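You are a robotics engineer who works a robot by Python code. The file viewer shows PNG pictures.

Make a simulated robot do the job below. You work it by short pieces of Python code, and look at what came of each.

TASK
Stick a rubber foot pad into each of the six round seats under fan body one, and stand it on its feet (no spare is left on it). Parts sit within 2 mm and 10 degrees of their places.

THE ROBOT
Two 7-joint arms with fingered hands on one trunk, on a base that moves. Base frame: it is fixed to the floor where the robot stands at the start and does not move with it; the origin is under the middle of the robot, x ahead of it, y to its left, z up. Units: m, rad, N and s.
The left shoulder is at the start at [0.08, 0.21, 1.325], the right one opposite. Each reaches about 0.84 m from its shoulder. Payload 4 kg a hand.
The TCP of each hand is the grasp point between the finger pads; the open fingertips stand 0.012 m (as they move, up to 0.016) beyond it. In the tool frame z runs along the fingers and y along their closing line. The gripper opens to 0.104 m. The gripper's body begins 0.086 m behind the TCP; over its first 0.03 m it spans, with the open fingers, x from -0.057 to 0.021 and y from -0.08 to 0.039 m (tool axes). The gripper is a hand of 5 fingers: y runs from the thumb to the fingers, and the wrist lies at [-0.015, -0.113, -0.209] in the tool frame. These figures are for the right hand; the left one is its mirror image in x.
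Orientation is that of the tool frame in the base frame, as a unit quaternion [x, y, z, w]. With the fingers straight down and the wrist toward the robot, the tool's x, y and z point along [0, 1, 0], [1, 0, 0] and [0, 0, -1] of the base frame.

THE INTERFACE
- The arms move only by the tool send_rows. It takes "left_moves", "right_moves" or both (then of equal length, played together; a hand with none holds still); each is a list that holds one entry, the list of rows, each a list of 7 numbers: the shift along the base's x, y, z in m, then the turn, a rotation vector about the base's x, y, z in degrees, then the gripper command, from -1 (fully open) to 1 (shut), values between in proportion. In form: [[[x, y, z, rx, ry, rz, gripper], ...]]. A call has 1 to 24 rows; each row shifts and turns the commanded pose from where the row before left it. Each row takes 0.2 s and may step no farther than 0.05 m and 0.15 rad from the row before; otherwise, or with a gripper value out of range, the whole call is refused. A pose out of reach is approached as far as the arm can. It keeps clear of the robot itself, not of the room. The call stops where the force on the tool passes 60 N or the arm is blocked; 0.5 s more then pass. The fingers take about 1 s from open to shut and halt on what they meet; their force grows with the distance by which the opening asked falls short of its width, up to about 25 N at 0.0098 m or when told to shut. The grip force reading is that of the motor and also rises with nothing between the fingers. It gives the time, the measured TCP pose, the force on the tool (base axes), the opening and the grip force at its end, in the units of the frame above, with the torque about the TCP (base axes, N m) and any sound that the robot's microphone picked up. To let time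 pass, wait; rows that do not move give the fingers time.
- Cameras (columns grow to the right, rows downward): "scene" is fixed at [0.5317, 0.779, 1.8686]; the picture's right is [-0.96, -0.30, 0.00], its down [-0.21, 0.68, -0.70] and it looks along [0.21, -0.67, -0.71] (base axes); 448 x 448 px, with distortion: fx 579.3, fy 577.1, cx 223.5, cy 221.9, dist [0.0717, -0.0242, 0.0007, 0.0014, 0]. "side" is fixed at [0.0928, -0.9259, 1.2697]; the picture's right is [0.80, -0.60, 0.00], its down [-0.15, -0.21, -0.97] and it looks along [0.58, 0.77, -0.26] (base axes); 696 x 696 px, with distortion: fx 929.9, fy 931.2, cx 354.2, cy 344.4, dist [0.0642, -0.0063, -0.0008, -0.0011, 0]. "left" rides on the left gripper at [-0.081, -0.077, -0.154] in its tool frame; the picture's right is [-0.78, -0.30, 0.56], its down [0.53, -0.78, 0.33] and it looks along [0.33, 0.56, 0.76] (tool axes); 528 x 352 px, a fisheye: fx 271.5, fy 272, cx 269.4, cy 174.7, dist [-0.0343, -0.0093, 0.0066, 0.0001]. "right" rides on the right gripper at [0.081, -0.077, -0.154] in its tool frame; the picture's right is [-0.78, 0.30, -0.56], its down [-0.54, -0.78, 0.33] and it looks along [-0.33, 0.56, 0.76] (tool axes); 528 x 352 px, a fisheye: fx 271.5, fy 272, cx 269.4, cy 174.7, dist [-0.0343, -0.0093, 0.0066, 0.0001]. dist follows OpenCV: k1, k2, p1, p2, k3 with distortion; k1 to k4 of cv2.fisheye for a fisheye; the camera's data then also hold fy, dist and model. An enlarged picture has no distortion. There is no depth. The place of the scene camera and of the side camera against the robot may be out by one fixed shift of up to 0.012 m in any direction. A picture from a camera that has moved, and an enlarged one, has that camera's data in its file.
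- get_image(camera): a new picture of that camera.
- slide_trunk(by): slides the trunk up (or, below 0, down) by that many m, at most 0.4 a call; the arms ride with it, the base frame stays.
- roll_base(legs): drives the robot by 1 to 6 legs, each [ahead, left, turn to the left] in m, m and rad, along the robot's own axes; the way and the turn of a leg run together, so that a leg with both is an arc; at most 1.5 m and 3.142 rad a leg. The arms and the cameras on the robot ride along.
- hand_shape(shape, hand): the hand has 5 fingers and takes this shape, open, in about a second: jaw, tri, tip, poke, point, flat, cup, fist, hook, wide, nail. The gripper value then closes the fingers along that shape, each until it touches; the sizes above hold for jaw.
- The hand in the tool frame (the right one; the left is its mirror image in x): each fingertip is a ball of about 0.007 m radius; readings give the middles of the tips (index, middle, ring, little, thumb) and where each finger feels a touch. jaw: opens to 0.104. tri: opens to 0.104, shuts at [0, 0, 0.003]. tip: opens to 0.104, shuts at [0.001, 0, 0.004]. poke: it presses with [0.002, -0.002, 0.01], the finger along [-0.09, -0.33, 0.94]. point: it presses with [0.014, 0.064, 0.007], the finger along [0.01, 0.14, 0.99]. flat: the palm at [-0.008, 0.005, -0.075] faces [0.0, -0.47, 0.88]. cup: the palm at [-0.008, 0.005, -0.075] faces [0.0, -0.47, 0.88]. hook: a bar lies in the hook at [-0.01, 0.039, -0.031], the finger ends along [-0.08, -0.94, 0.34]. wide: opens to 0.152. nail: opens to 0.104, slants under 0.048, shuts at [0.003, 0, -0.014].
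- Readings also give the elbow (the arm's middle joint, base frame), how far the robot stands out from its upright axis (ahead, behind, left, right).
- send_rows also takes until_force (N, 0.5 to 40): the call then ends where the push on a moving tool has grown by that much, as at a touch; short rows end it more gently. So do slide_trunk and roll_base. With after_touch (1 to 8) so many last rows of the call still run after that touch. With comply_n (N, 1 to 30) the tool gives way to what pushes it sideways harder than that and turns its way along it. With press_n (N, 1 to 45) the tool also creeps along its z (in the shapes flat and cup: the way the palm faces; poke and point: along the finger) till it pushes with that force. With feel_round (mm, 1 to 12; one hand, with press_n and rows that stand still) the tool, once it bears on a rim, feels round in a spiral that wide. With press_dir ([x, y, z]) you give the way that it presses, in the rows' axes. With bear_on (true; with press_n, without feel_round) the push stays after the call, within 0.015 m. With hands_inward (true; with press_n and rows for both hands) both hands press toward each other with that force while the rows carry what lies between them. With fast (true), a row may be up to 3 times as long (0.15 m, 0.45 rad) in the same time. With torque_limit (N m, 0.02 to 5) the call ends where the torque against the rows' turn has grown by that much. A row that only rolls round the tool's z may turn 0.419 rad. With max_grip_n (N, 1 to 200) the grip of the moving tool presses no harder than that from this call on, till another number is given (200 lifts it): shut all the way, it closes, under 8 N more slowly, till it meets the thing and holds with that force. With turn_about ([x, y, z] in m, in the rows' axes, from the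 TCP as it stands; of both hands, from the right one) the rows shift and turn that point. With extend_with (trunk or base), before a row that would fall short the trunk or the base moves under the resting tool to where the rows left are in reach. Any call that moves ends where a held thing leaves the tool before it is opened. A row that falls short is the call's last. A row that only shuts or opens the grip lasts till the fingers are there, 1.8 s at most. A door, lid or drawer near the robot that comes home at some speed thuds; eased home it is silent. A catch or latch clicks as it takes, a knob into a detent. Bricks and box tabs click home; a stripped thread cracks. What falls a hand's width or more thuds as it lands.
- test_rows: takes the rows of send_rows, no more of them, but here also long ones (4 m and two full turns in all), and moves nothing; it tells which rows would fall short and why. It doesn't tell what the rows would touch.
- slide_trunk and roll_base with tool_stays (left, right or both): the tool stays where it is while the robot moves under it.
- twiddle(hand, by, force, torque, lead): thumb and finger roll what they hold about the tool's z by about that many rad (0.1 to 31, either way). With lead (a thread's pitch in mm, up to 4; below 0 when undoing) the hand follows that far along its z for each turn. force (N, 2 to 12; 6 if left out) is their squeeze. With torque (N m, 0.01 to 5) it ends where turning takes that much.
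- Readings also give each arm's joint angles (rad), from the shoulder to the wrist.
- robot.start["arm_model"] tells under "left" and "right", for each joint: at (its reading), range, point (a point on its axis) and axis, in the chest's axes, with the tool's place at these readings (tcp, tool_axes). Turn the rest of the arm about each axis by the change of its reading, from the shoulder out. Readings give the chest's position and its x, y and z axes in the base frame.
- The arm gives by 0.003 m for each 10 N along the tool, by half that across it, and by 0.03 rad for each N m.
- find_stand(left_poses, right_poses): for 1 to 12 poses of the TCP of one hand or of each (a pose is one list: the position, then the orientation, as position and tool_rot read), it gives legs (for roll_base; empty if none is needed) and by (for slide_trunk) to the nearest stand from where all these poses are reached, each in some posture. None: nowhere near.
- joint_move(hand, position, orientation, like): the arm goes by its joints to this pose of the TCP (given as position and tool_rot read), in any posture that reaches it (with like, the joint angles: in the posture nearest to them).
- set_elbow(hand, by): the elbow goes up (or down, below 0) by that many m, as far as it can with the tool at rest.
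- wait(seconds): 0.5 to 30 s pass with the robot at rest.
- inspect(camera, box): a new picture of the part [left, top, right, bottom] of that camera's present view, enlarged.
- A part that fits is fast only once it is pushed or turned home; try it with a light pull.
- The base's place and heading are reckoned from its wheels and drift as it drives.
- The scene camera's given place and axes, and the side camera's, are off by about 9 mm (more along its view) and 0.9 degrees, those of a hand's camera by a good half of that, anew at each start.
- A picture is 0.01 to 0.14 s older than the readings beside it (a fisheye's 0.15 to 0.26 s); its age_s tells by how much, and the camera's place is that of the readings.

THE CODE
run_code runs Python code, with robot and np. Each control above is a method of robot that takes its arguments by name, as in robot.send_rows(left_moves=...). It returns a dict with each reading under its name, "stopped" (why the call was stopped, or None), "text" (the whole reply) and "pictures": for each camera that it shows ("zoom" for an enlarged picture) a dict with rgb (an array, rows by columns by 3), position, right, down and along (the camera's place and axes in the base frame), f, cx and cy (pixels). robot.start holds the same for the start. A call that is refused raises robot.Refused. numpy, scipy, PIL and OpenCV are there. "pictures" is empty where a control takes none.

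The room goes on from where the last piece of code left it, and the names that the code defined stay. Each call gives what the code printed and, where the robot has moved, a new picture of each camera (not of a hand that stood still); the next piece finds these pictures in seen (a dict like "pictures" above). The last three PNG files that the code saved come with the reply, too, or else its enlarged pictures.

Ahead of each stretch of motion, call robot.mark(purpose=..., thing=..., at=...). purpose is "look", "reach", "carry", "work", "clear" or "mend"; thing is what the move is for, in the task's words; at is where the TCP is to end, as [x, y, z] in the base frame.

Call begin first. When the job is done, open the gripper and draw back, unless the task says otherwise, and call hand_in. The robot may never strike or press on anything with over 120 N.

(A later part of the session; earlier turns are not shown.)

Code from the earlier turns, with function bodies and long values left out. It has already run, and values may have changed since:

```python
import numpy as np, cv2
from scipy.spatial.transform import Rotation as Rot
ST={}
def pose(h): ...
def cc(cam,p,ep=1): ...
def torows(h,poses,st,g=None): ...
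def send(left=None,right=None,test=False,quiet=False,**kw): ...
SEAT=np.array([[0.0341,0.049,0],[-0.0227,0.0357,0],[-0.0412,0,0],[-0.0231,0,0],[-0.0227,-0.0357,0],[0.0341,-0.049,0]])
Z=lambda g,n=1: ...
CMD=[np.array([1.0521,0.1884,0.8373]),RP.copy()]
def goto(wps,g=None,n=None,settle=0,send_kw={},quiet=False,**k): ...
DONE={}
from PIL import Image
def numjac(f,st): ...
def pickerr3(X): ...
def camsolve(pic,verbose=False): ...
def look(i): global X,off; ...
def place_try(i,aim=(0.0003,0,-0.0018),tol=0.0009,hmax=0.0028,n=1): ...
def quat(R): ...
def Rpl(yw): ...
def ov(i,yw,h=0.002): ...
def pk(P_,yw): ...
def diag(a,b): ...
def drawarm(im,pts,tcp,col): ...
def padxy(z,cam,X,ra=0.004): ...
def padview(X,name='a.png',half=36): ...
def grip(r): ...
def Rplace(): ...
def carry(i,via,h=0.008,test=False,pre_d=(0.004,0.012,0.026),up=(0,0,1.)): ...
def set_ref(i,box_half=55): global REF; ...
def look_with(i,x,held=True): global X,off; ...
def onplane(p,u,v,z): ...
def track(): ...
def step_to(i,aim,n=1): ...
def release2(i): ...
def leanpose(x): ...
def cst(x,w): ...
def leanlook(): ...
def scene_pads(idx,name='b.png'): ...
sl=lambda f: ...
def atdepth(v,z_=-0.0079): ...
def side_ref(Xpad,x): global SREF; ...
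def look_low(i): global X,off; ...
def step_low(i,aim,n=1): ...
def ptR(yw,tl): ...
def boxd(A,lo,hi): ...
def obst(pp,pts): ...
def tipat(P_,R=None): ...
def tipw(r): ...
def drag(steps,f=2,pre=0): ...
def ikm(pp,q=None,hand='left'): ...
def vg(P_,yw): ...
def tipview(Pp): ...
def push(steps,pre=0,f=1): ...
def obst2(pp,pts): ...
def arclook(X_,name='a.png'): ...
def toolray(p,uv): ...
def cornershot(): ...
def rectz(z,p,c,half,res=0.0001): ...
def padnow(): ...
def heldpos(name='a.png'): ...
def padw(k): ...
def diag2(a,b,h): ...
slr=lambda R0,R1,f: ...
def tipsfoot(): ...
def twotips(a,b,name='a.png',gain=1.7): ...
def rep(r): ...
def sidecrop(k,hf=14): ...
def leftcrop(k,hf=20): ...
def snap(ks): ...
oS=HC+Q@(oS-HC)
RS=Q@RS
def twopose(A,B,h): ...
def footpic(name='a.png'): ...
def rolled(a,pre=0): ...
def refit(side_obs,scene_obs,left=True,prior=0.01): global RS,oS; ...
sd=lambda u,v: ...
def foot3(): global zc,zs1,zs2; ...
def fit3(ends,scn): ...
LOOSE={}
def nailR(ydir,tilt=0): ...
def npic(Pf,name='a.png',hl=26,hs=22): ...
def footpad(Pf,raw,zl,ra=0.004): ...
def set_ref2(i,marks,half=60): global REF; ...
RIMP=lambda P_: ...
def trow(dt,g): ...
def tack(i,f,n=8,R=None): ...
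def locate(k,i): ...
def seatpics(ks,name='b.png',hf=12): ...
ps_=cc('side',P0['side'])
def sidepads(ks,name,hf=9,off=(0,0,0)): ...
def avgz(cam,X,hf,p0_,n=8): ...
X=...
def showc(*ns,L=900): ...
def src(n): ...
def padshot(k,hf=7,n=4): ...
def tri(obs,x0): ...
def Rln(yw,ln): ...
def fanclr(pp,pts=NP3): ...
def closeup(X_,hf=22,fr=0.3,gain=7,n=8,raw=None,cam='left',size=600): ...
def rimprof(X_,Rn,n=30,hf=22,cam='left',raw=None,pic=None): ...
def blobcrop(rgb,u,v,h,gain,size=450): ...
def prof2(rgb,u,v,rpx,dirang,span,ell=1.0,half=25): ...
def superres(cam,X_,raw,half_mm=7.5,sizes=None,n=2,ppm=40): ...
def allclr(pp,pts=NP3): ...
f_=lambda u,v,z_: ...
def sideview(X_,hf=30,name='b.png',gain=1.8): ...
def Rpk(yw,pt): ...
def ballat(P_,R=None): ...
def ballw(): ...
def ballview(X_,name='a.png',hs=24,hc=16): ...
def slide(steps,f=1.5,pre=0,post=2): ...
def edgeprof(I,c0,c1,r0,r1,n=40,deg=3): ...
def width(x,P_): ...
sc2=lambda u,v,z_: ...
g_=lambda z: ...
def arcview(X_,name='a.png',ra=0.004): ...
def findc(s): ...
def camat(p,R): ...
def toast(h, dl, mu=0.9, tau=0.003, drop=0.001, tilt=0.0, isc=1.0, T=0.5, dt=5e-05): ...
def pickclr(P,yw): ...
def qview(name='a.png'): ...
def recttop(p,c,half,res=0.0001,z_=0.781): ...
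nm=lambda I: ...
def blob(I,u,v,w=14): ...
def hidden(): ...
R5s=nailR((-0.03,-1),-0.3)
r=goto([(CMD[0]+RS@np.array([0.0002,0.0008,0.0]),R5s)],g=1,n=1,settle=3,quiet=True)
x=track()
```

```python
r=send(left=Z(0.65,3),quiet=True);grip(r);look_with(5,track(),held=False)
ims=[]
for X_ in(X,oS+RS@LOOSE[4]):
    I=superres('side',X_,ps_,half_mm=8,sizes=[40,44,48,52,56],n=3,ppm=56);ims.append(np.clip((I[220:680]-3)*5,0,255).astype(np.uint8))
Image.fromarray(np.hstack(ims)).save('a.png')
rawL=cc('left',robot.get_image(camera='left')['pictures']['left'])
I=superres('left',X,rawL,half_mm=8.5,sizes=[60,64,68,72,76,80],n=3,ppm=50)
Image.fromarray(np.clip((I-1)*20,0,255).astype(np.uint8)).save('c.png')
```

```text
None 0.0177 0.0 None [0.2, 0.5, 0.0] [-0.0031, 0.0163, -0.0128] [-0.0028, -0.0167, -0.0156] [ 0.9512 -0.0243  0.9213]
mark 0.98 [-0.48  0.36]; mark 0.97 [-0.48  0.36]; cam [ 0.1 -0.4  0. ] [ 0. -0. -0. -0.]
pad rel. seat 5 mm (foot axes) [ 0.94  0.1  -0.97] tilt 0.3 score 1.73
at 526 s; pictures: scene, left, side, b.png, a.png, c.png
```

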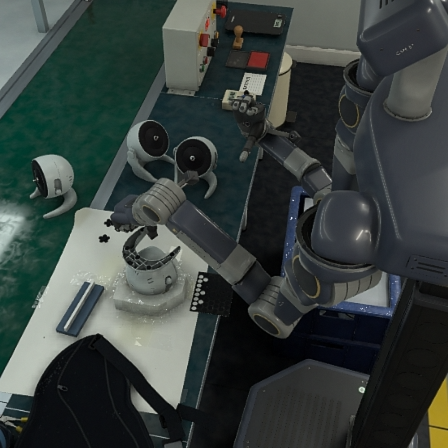

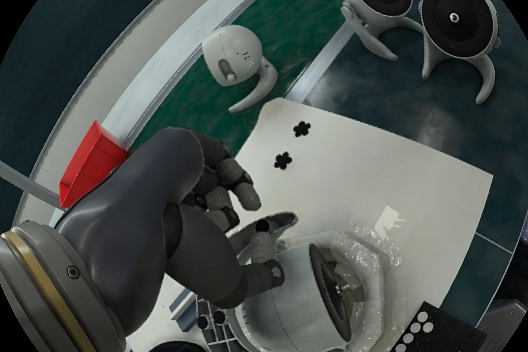

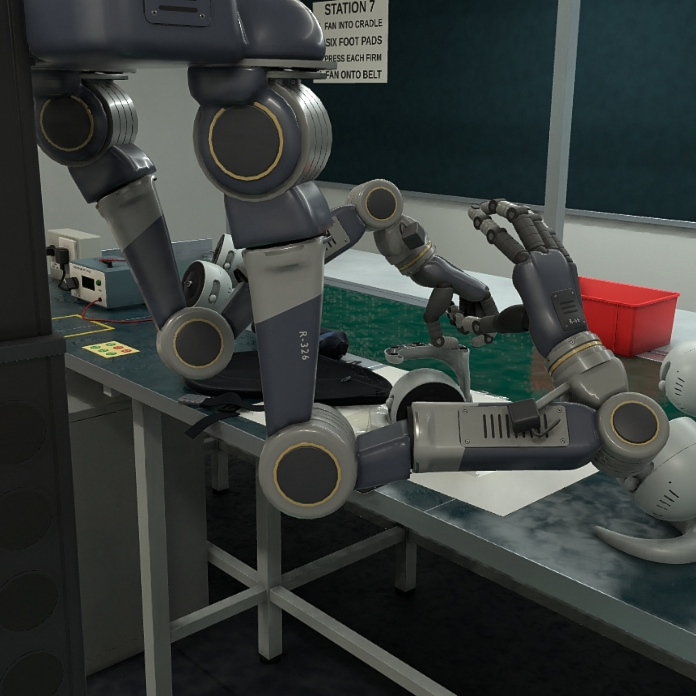

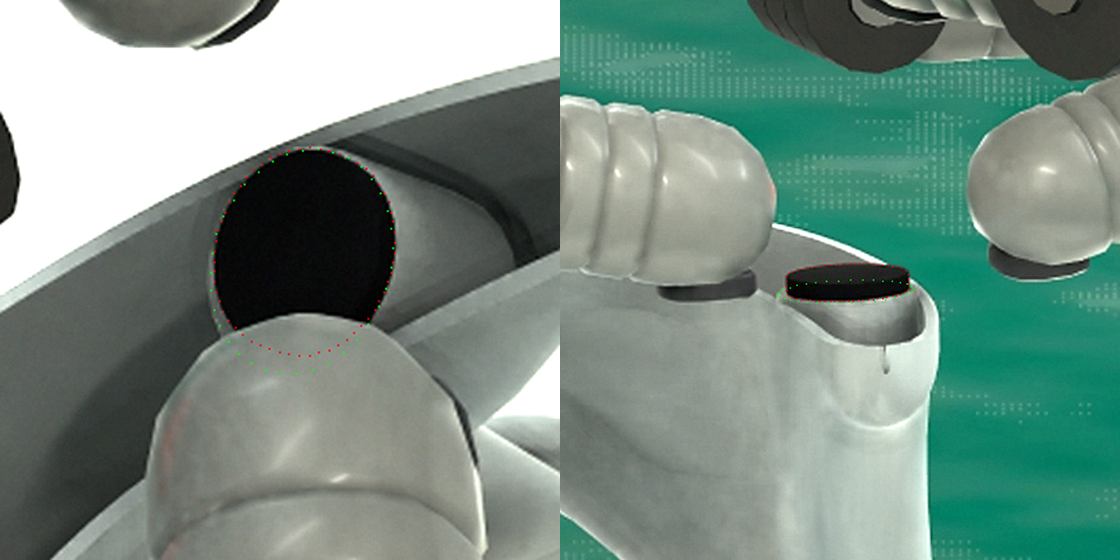

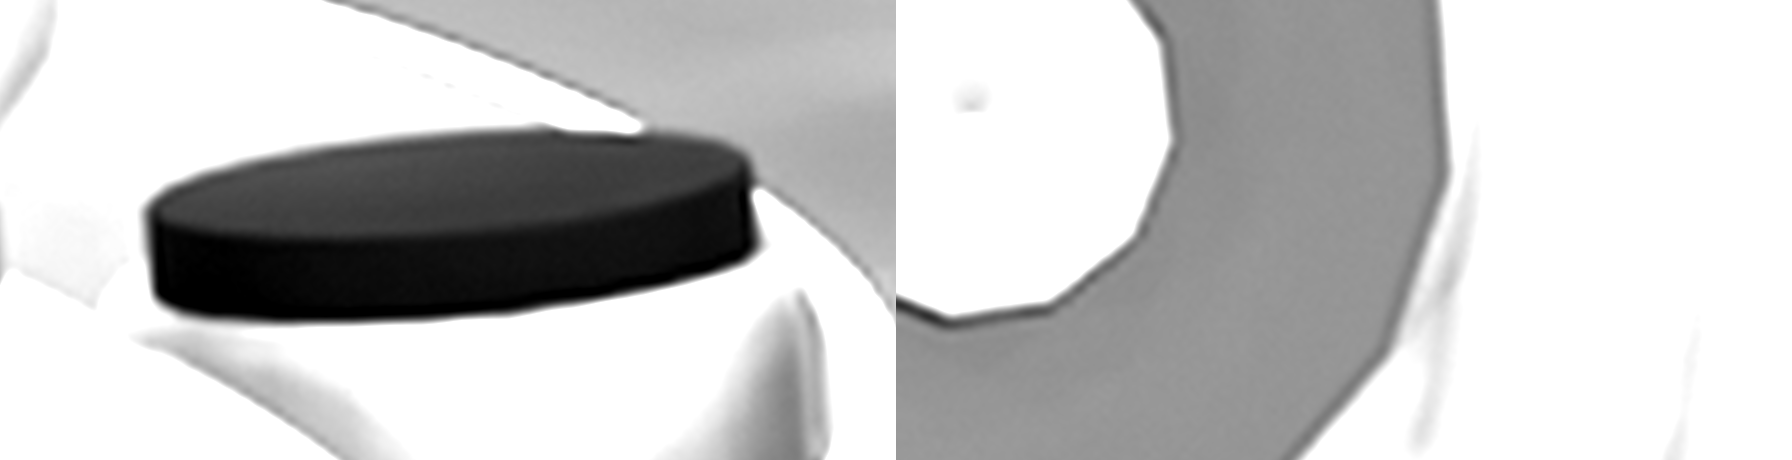

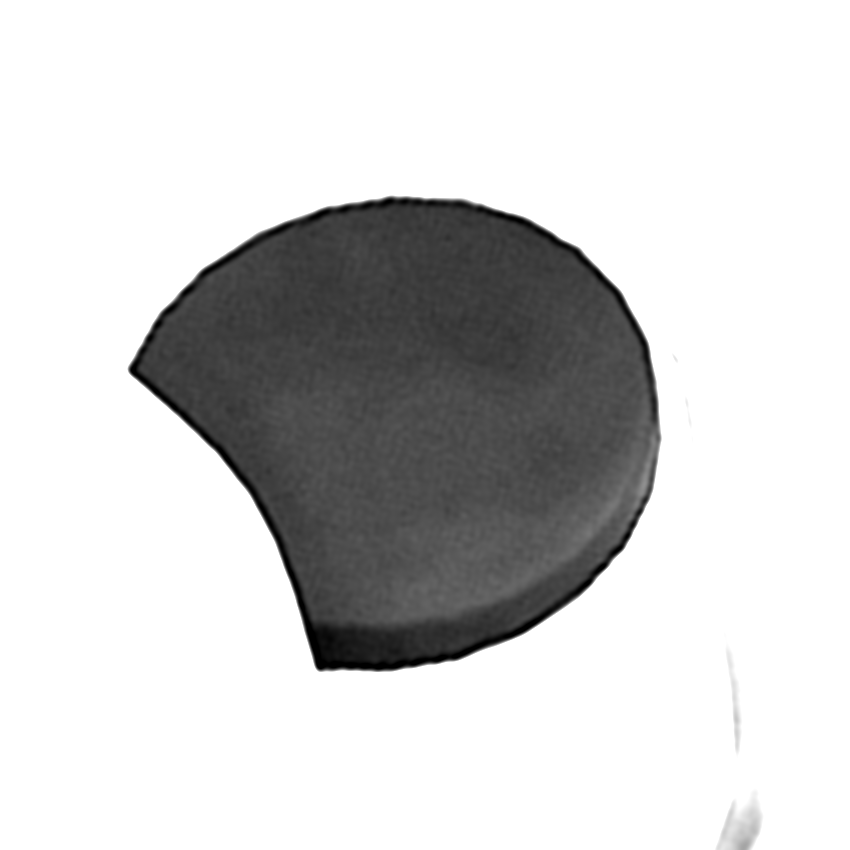

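```python
DONE[5]=np.array([0.0009,0.0001,-0.001]);LOOSE[5]=SEAT[5]+DONE[5];n_=-RS[:,2]
p0=CMD[0].copy();sh=R5s@np.array([0.0015,0.0003,0])
robot.mark(purpose='work',thing='rubber foot pad in seat 5',at=[float(a) for a in p0+sh])
poses=[(p0+n_*0.002,R5s),(p0+sh+n_*0.0038,R5s),(p0+sh+n_*0.0038,R5s),(p0+sh+n_*0.0038,R5s),(p0+sh+n_*0.0038,R5s),(p0+sh+n_*0.0018,R5s)]
r=send(left=torows('left',poses,tuple(CMD),[0.65,0.65,1,1,1,1]),quiet=True,max_grip_n=5);CMD[0],CMD[1]=poses[-1]
b0=sidepads([5,0],None,11)
r=send(left=Z(1,9),press_n=3.8,quiet=True);rep(r);print(r['left_wrist_force']);CMD[0]=pose('left')[0]
b1=sidepads([5,0],None,11);Image.fromarray(np.vstack([b0,b1])).save('a.png')
I=superres('side',oS+RS@LOOSE[5],ps_,half_mm=12,sizes=[40,44,48,52,56],n=2,ppm=56)
Image.fromarray(np.clip((I[300:1000]-3)*2.6,0,255).astype(np.uint8)).save('b.png')
```

```text
None F foot [ 0.7 -0.4 -2.6] torque tool [-0.02 -0.01  0.  ] open 0.0 tcp foot [ 34.1 -50.5   5.6]
[0.5, -0.4, 3.1]
at 530 s; pictures: scene, left, side, a.png, b.png
```

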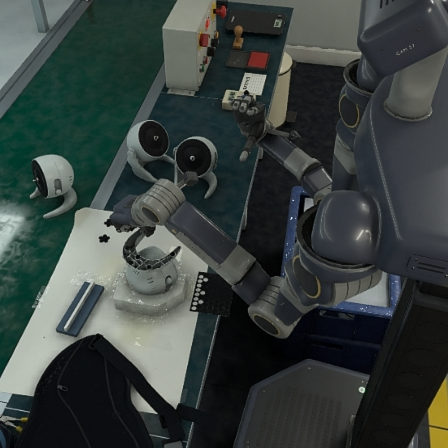

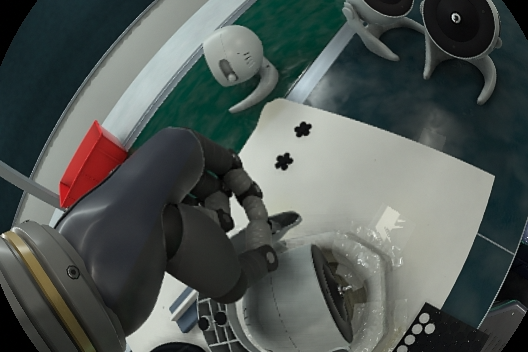

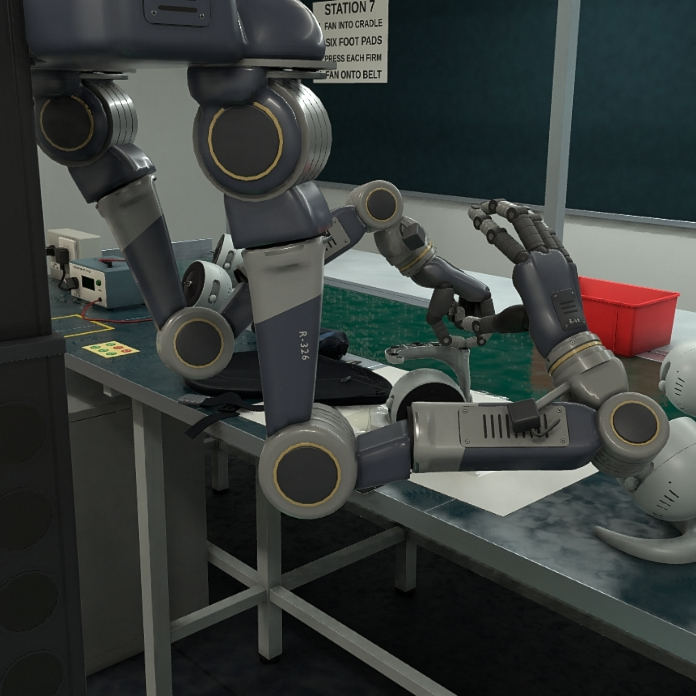

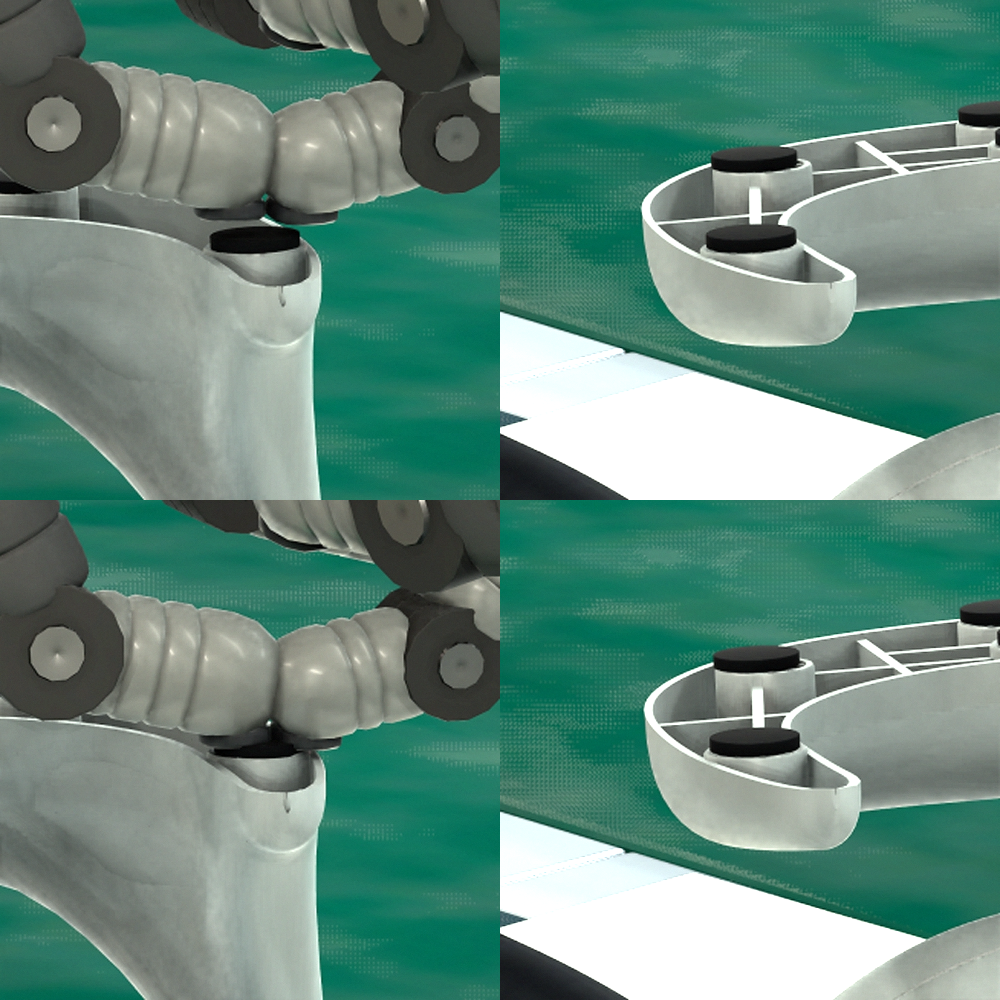

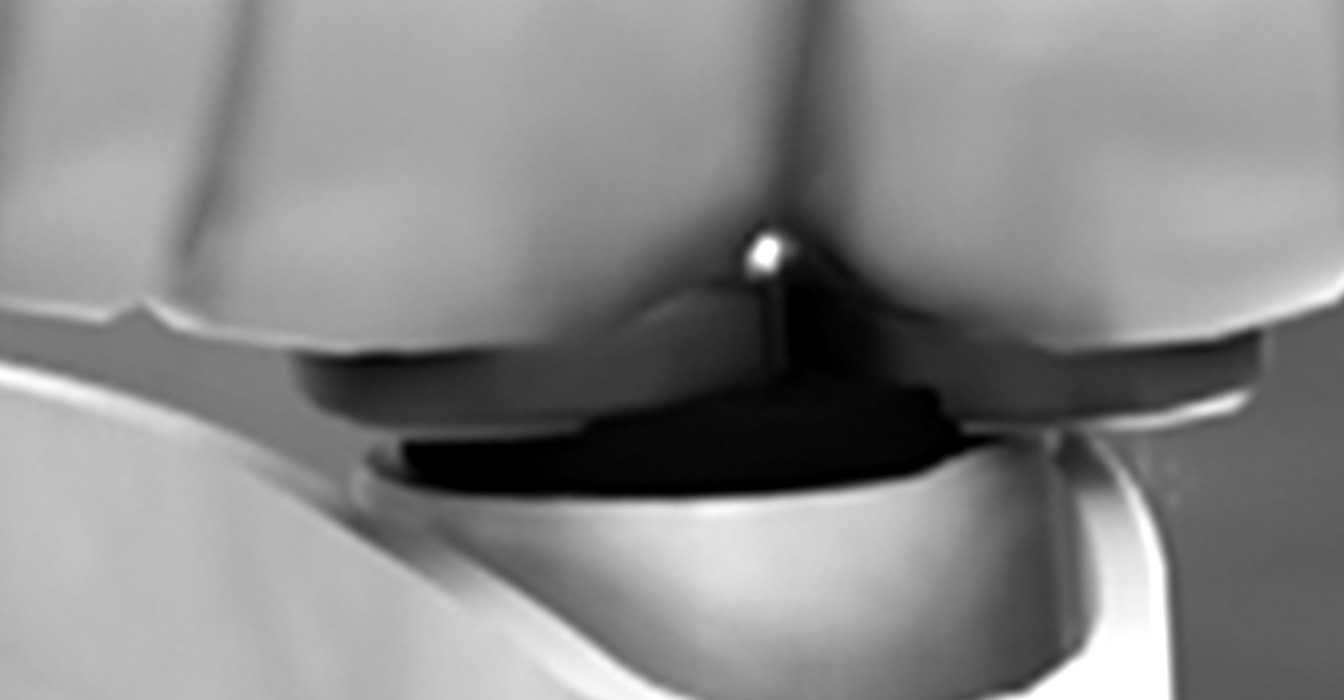

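```python
I=superres('side',oS+RS@LOOSE[5],ps_,half_mm=10,sizes=[40,44,48,52,56],n=6,ppm=80)
Image.fromarray(np.clip((I[520:1150]-1)*11,0,255).astype(np.uint8)).save('a.png')
rawL=cc('left',robot.get_image(camera='left')['pictures']['left'])
Image.fromarray(closeup(oS+RS@LOOSE[5],hf=22,fr=0.36,gain=3.2,n=4,raw=rawL,size=800)).save('b.png')
```

```text
at 530 s; pictures: a.png, b.png
```

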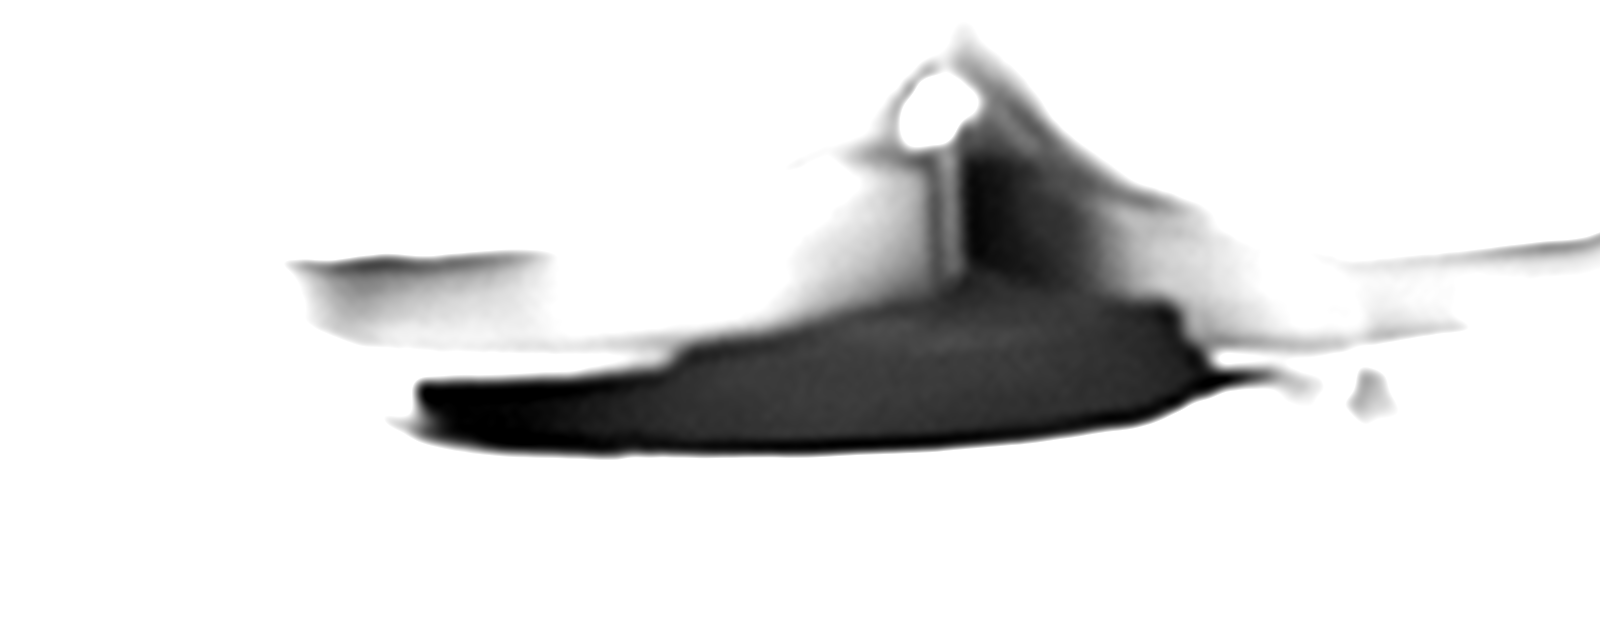

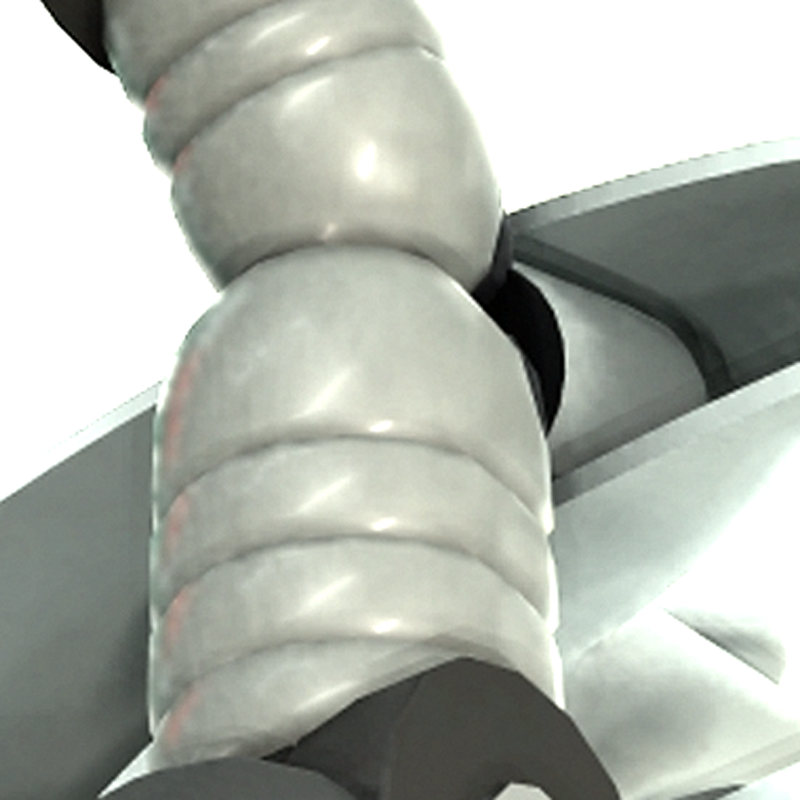

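```python
DONE[0]=np.array([-0.0004,0.0,-0.001]);DONE[1]=np.array([-0.0002,0.0012,-0.001]);DONE[2]=np.array([-0.0007,0.0008,-0.001]);DONE[3]=np.array([0.0006,0.0002,-0.001]);DONE[4]=np.array([0.0004,0.0008,-0.001])
GD=-0.5
tp,tR=diag2(1,5,0.005);tp=tp+tR@np.array([0,-0.0015,0]);q0=np.array(ST['left_joint angles']);chest=np.array(ST['chest position']);print(np.linalg.norm(padw(1)-padw(5)),np.round(ikm((tp,tR))[:2],3))
n_=-RS[:,2];p0,R0=pose('left')[0].copy(),CMD[1];CMD[0]=p0.copy();top=tp+n_*0.012
poses=[(p0+n_*0.001,R0),(p0+n_*0.0025,R0),(p0+n_*0.008,R0),(p0+n_*0.02,R0)]+[((p0+n_*0.033)*(1-f)+top*f,slr(R0,tR,f)) for f in(0.1,0.3,0.55,0.8,1)]+[(top-n_*0.007,tR),(tp,tR)]
print([round(float((q[0]-oS)@n_)*1e3) for q in poses],np.degrees(Rot.from_matrix(tR@R0.T).magnitude()))
gs=[1,1,1,0.8,0.4,-0.1,GD,GD,GD,GD,GD]
robot.mark(purpose='reach',thing='rubber foot pads in seats 1 and 5',at=[float(a) for a in diag2(1,5,0)[0]])
r=send(left=torows('left',poses,tuple(CMD),gs)+Z(GD,3),quiet=True,max_grip_n=200);CMD[0],CMD[1]=tp,tR
print(r['stopped'],r['left_opening'],r['left_fingertips'],np.round((tipsfoot()-SEAT[[1,5]]-[DONE[1],DONE[5]])*1e3,1));twotips(1,5)
```

```text
0.10350869528691783 [0.    0.305]
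[-5, -3, 2, 14, 28, 28, 29, 29, 30, 23, 18] 35.73204434196724
Traceback (most recent call last):
  File "code427", line 9, in <module>
    r=send(left=torows('left',poses,tuple(CMD),gs)+Z(GD,3),quiet=True,max_grip_n=200);CMD[0],CMD[1]=tp,tR
  File "code18", line 46, in send
    r=upd(robot.send_rows(**a,**kw))
          ~~~~~~~~~~~~~~~^^^^^^^^^^
Refused: row 7 steps farther than a row can; nothing moved
at 530 s; pictures: scene, side
```

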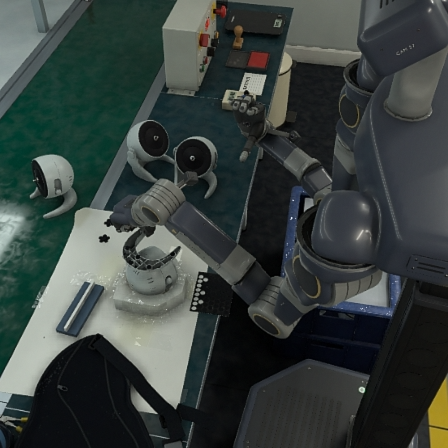

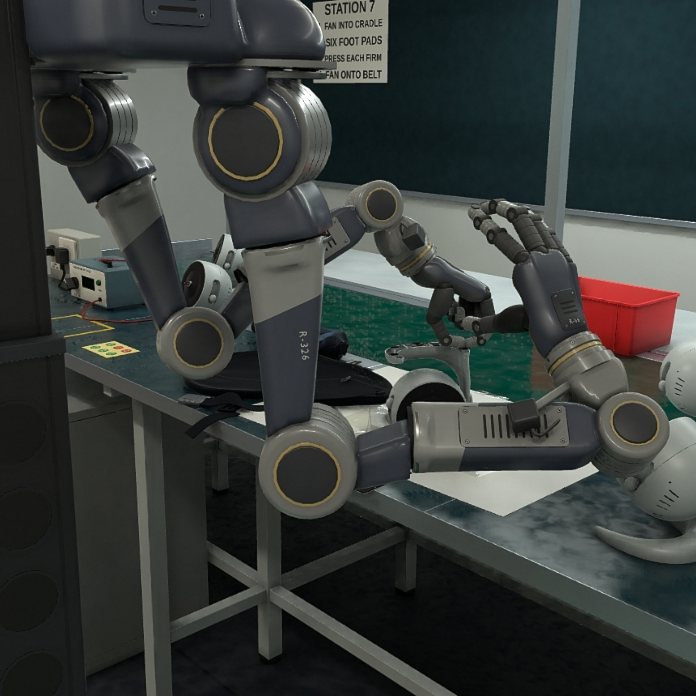

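```python
poses=[(p0+n_*0.001,R0),(p0+n_*0.0025,R0),(p0+n_*0.008,R0),(p0+n_*0.02,slr(R0,tR,0.05))]+[((p0+n_*0.033)*(1-f)+top*f,slr(R0,tR,f)) for f in(0.18,0.39,0.61,0.83,1)]+[(top-n_*0.007,tR),(tp,tR)]
r=send(left=torows('left',poses,tuple(CMD),gs)+Z(GD,3),quiet=True,max_grip_n=200);CMD[0],CMD[1]=tp,tR
print(r['stopped'],r['left_opening'],r['left_fingertips'],np.round((tipsfoot()-SEAT[[1,5]]-[DONE[1],DONE[5]])*1e3,1));twotips(1,5)
```

```text
None 0.0803 [[0.0006, 0.0461, 0.0031], [0.0084, -0.0031, -0.0481], [0.0248, -0.0072, -0.0558], [0.0358, -0.0083, -0.0624], [-0.0002, -0.0475, 0.0028]] [[  0.2  -2.9 -12.4]
 [ -5.8   5.  -12. ]]
at 533 s; pictures: scene, left, side, a.png
```

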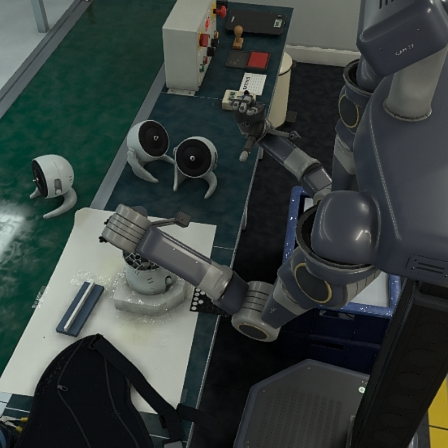

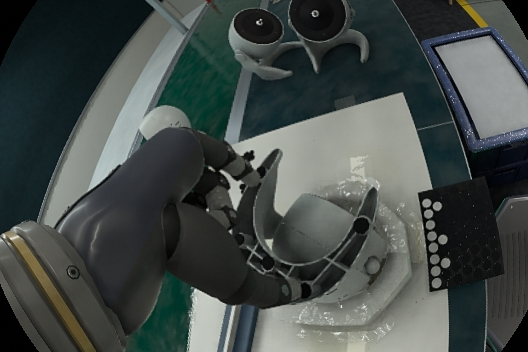

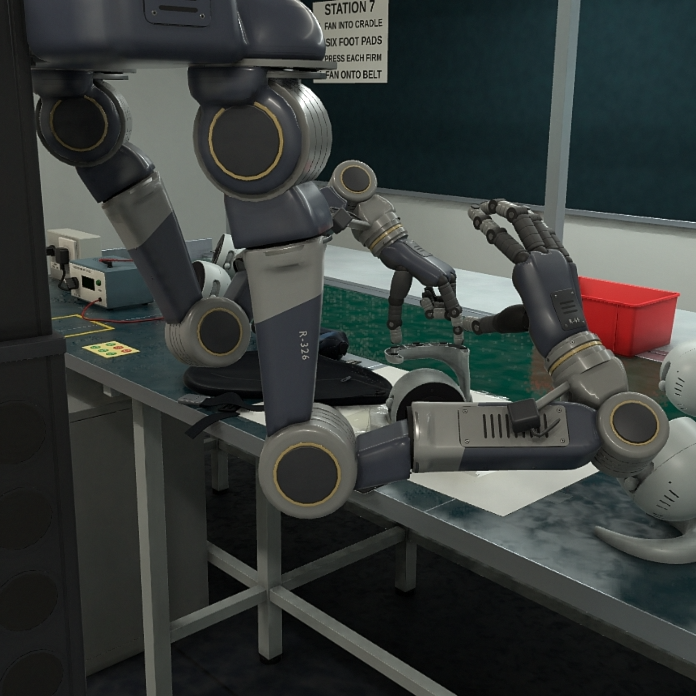

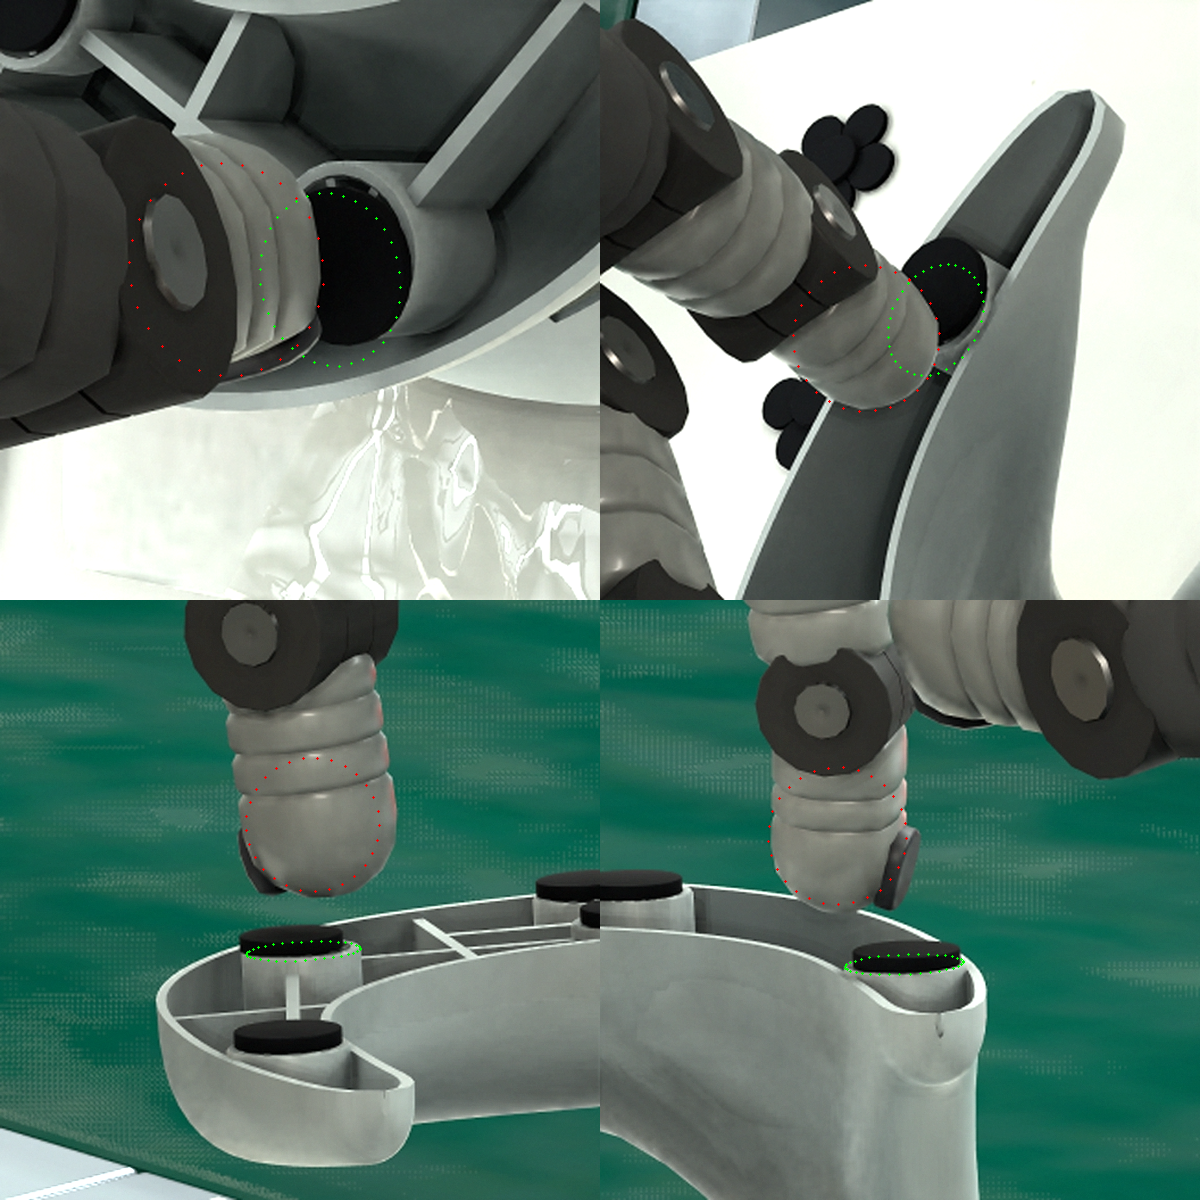

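```python
GD=-0.61;robot.mark(purpose='work',thing='rubber foot pads in seats 1 and 5',at=[float(a) for a in diag2(1,5,0)[0]])
sh=CMD[1]@np.array([-0.0015,0.0019,0]);p0=CMD[0].copy()
poses=[(p0+sh*0.7,CMD[1]),(p0+sh-n_*0.001,CMD[1]),(p0+sh-n_*0.002,CMD[1])]
r=send(left=torows('left',poses,tuple(CMD),GD)+Z(GD,1),quiet=True);CMD[0]=poses[-1][0]
r=send(left=Z(GD,6),press_n=3,bear_on=True,quiet=True);rep(r);print(np.round(np.array([SEAT[k]+DONE[k] for k in(5,1)])*1e3,1),r['left_opening']);twotips(1,5)
```

```text
None F foot [ 0.1 -0.1 -2.5] torque tool [ 0.02 -0.02  0.01] open 0.0834 tcp foot [  6.1  -5.  -12.4]
  touch foot [ 38.6 -47.9  -1.9]
  touch foot [-21.3  41.8  -2.8]
[[ 35.  -48.9  -1. ]
 [-22.9  36.9  -1. ]] 0.0834
at 535 s; pictures: scene, left, side, a.png
```

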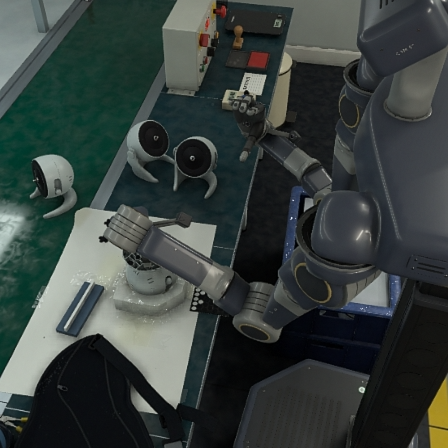

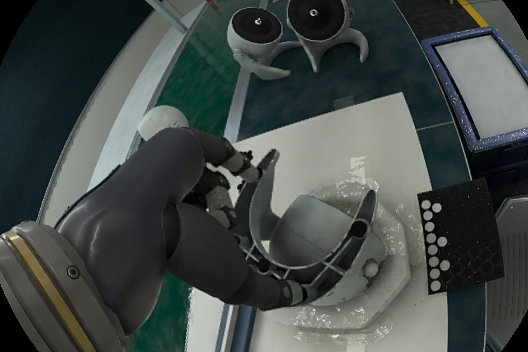

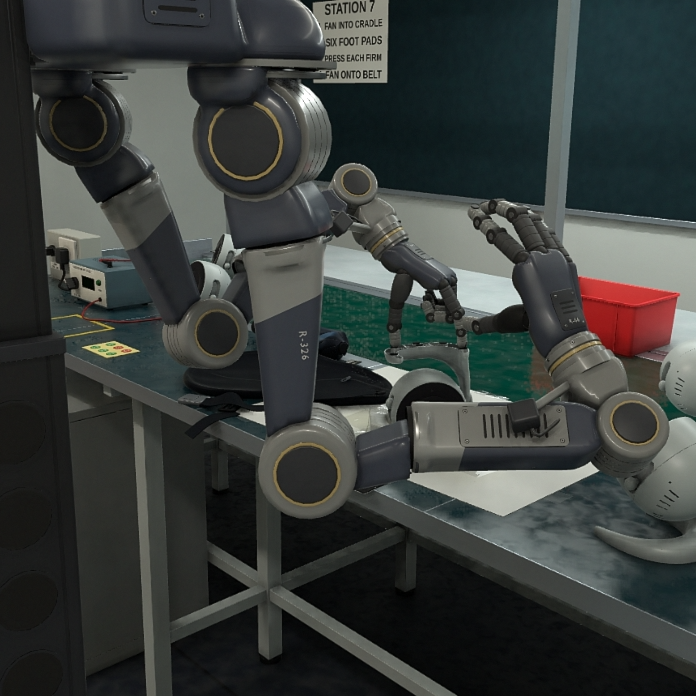

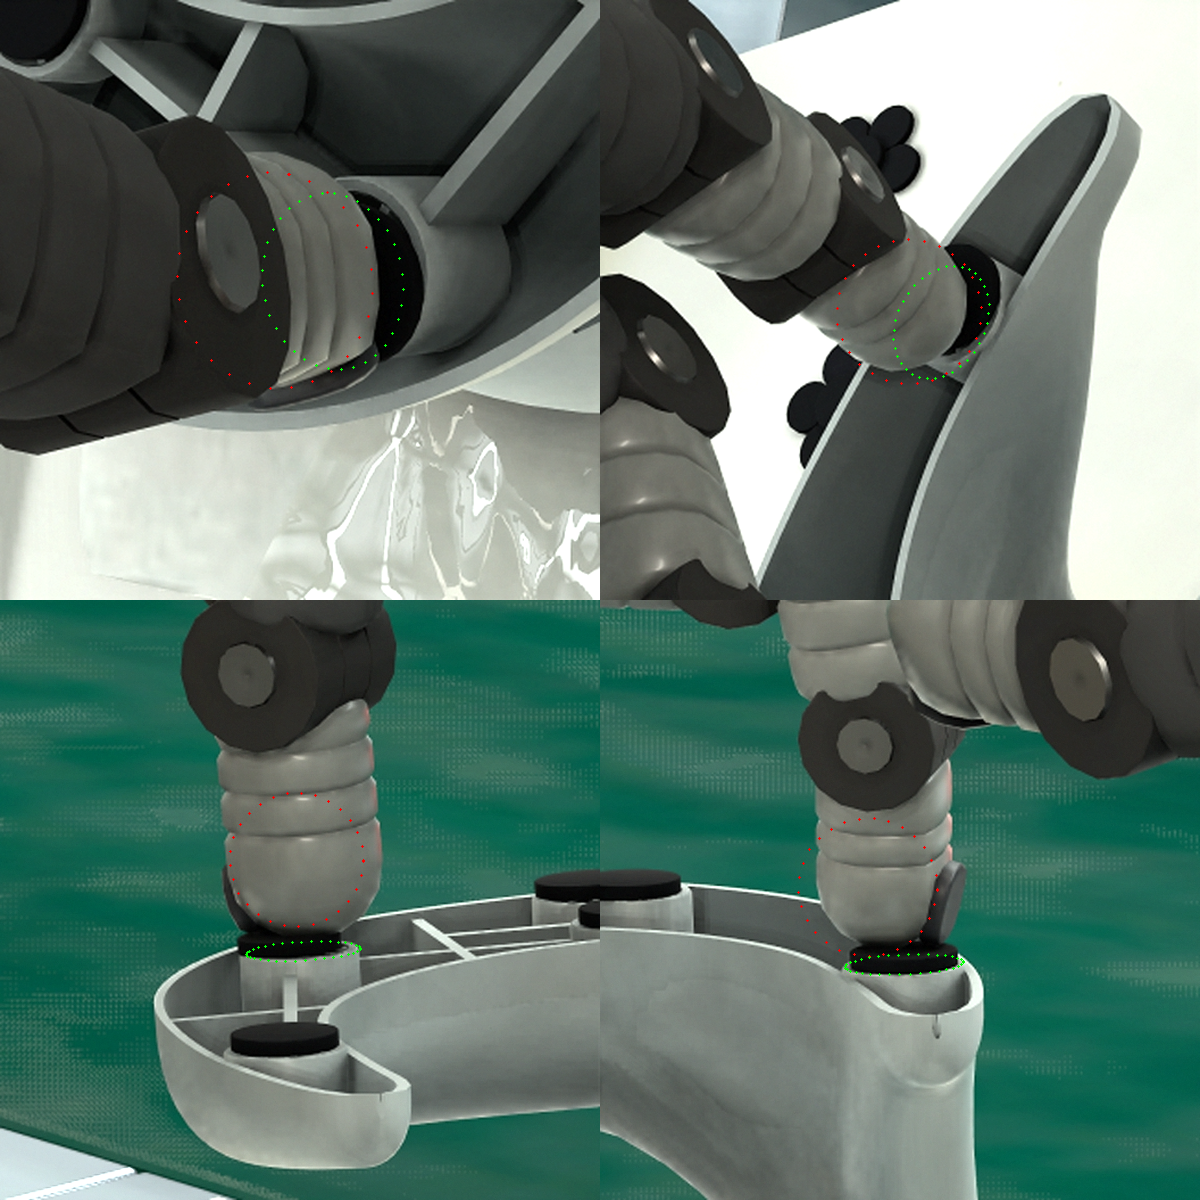

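```python
GD=-0.548
r=send(left=trow((0,0,-0.002),-0.61)+trow((0.0004,0.0002,0),GD)+Z(GD,2),quiet=True)
r=send(left=Z(GD,6),press_n=4,bear_on=True,quiet=True);rep(r);print(r['left_opening'])
def diagshot(a,b,name='a.png',n=3):
    ims=[]
    for k in(a,b):
        I=superres('side',padw(k),ps_,half_mm=10,sizes=[40,44,48,52],n=n,ppm=45);ims.append(np.clip((I[170:680]-2)*3.2,0,255).astype(np.uint8))
    im=np.hstack(ims)
    if name: Image.fromarray(im).save(name)
    return im
d0=diagshot(1,5,'b.png');twotips(1,5)
```

```text
None F foot [ 0.  -0.2 -3.4] torque tool [-0.03 -0.01 -0.02] open 0.0775 tcp foot [  6.6  -5.9 -14. ]
  touch foot [ 38.4 -47.3  -3.4]
  touch foot [-21.7  42.4  -2.8]
0.0775
at 538 s; pictures: scene, left, side, b.png, a.png
```

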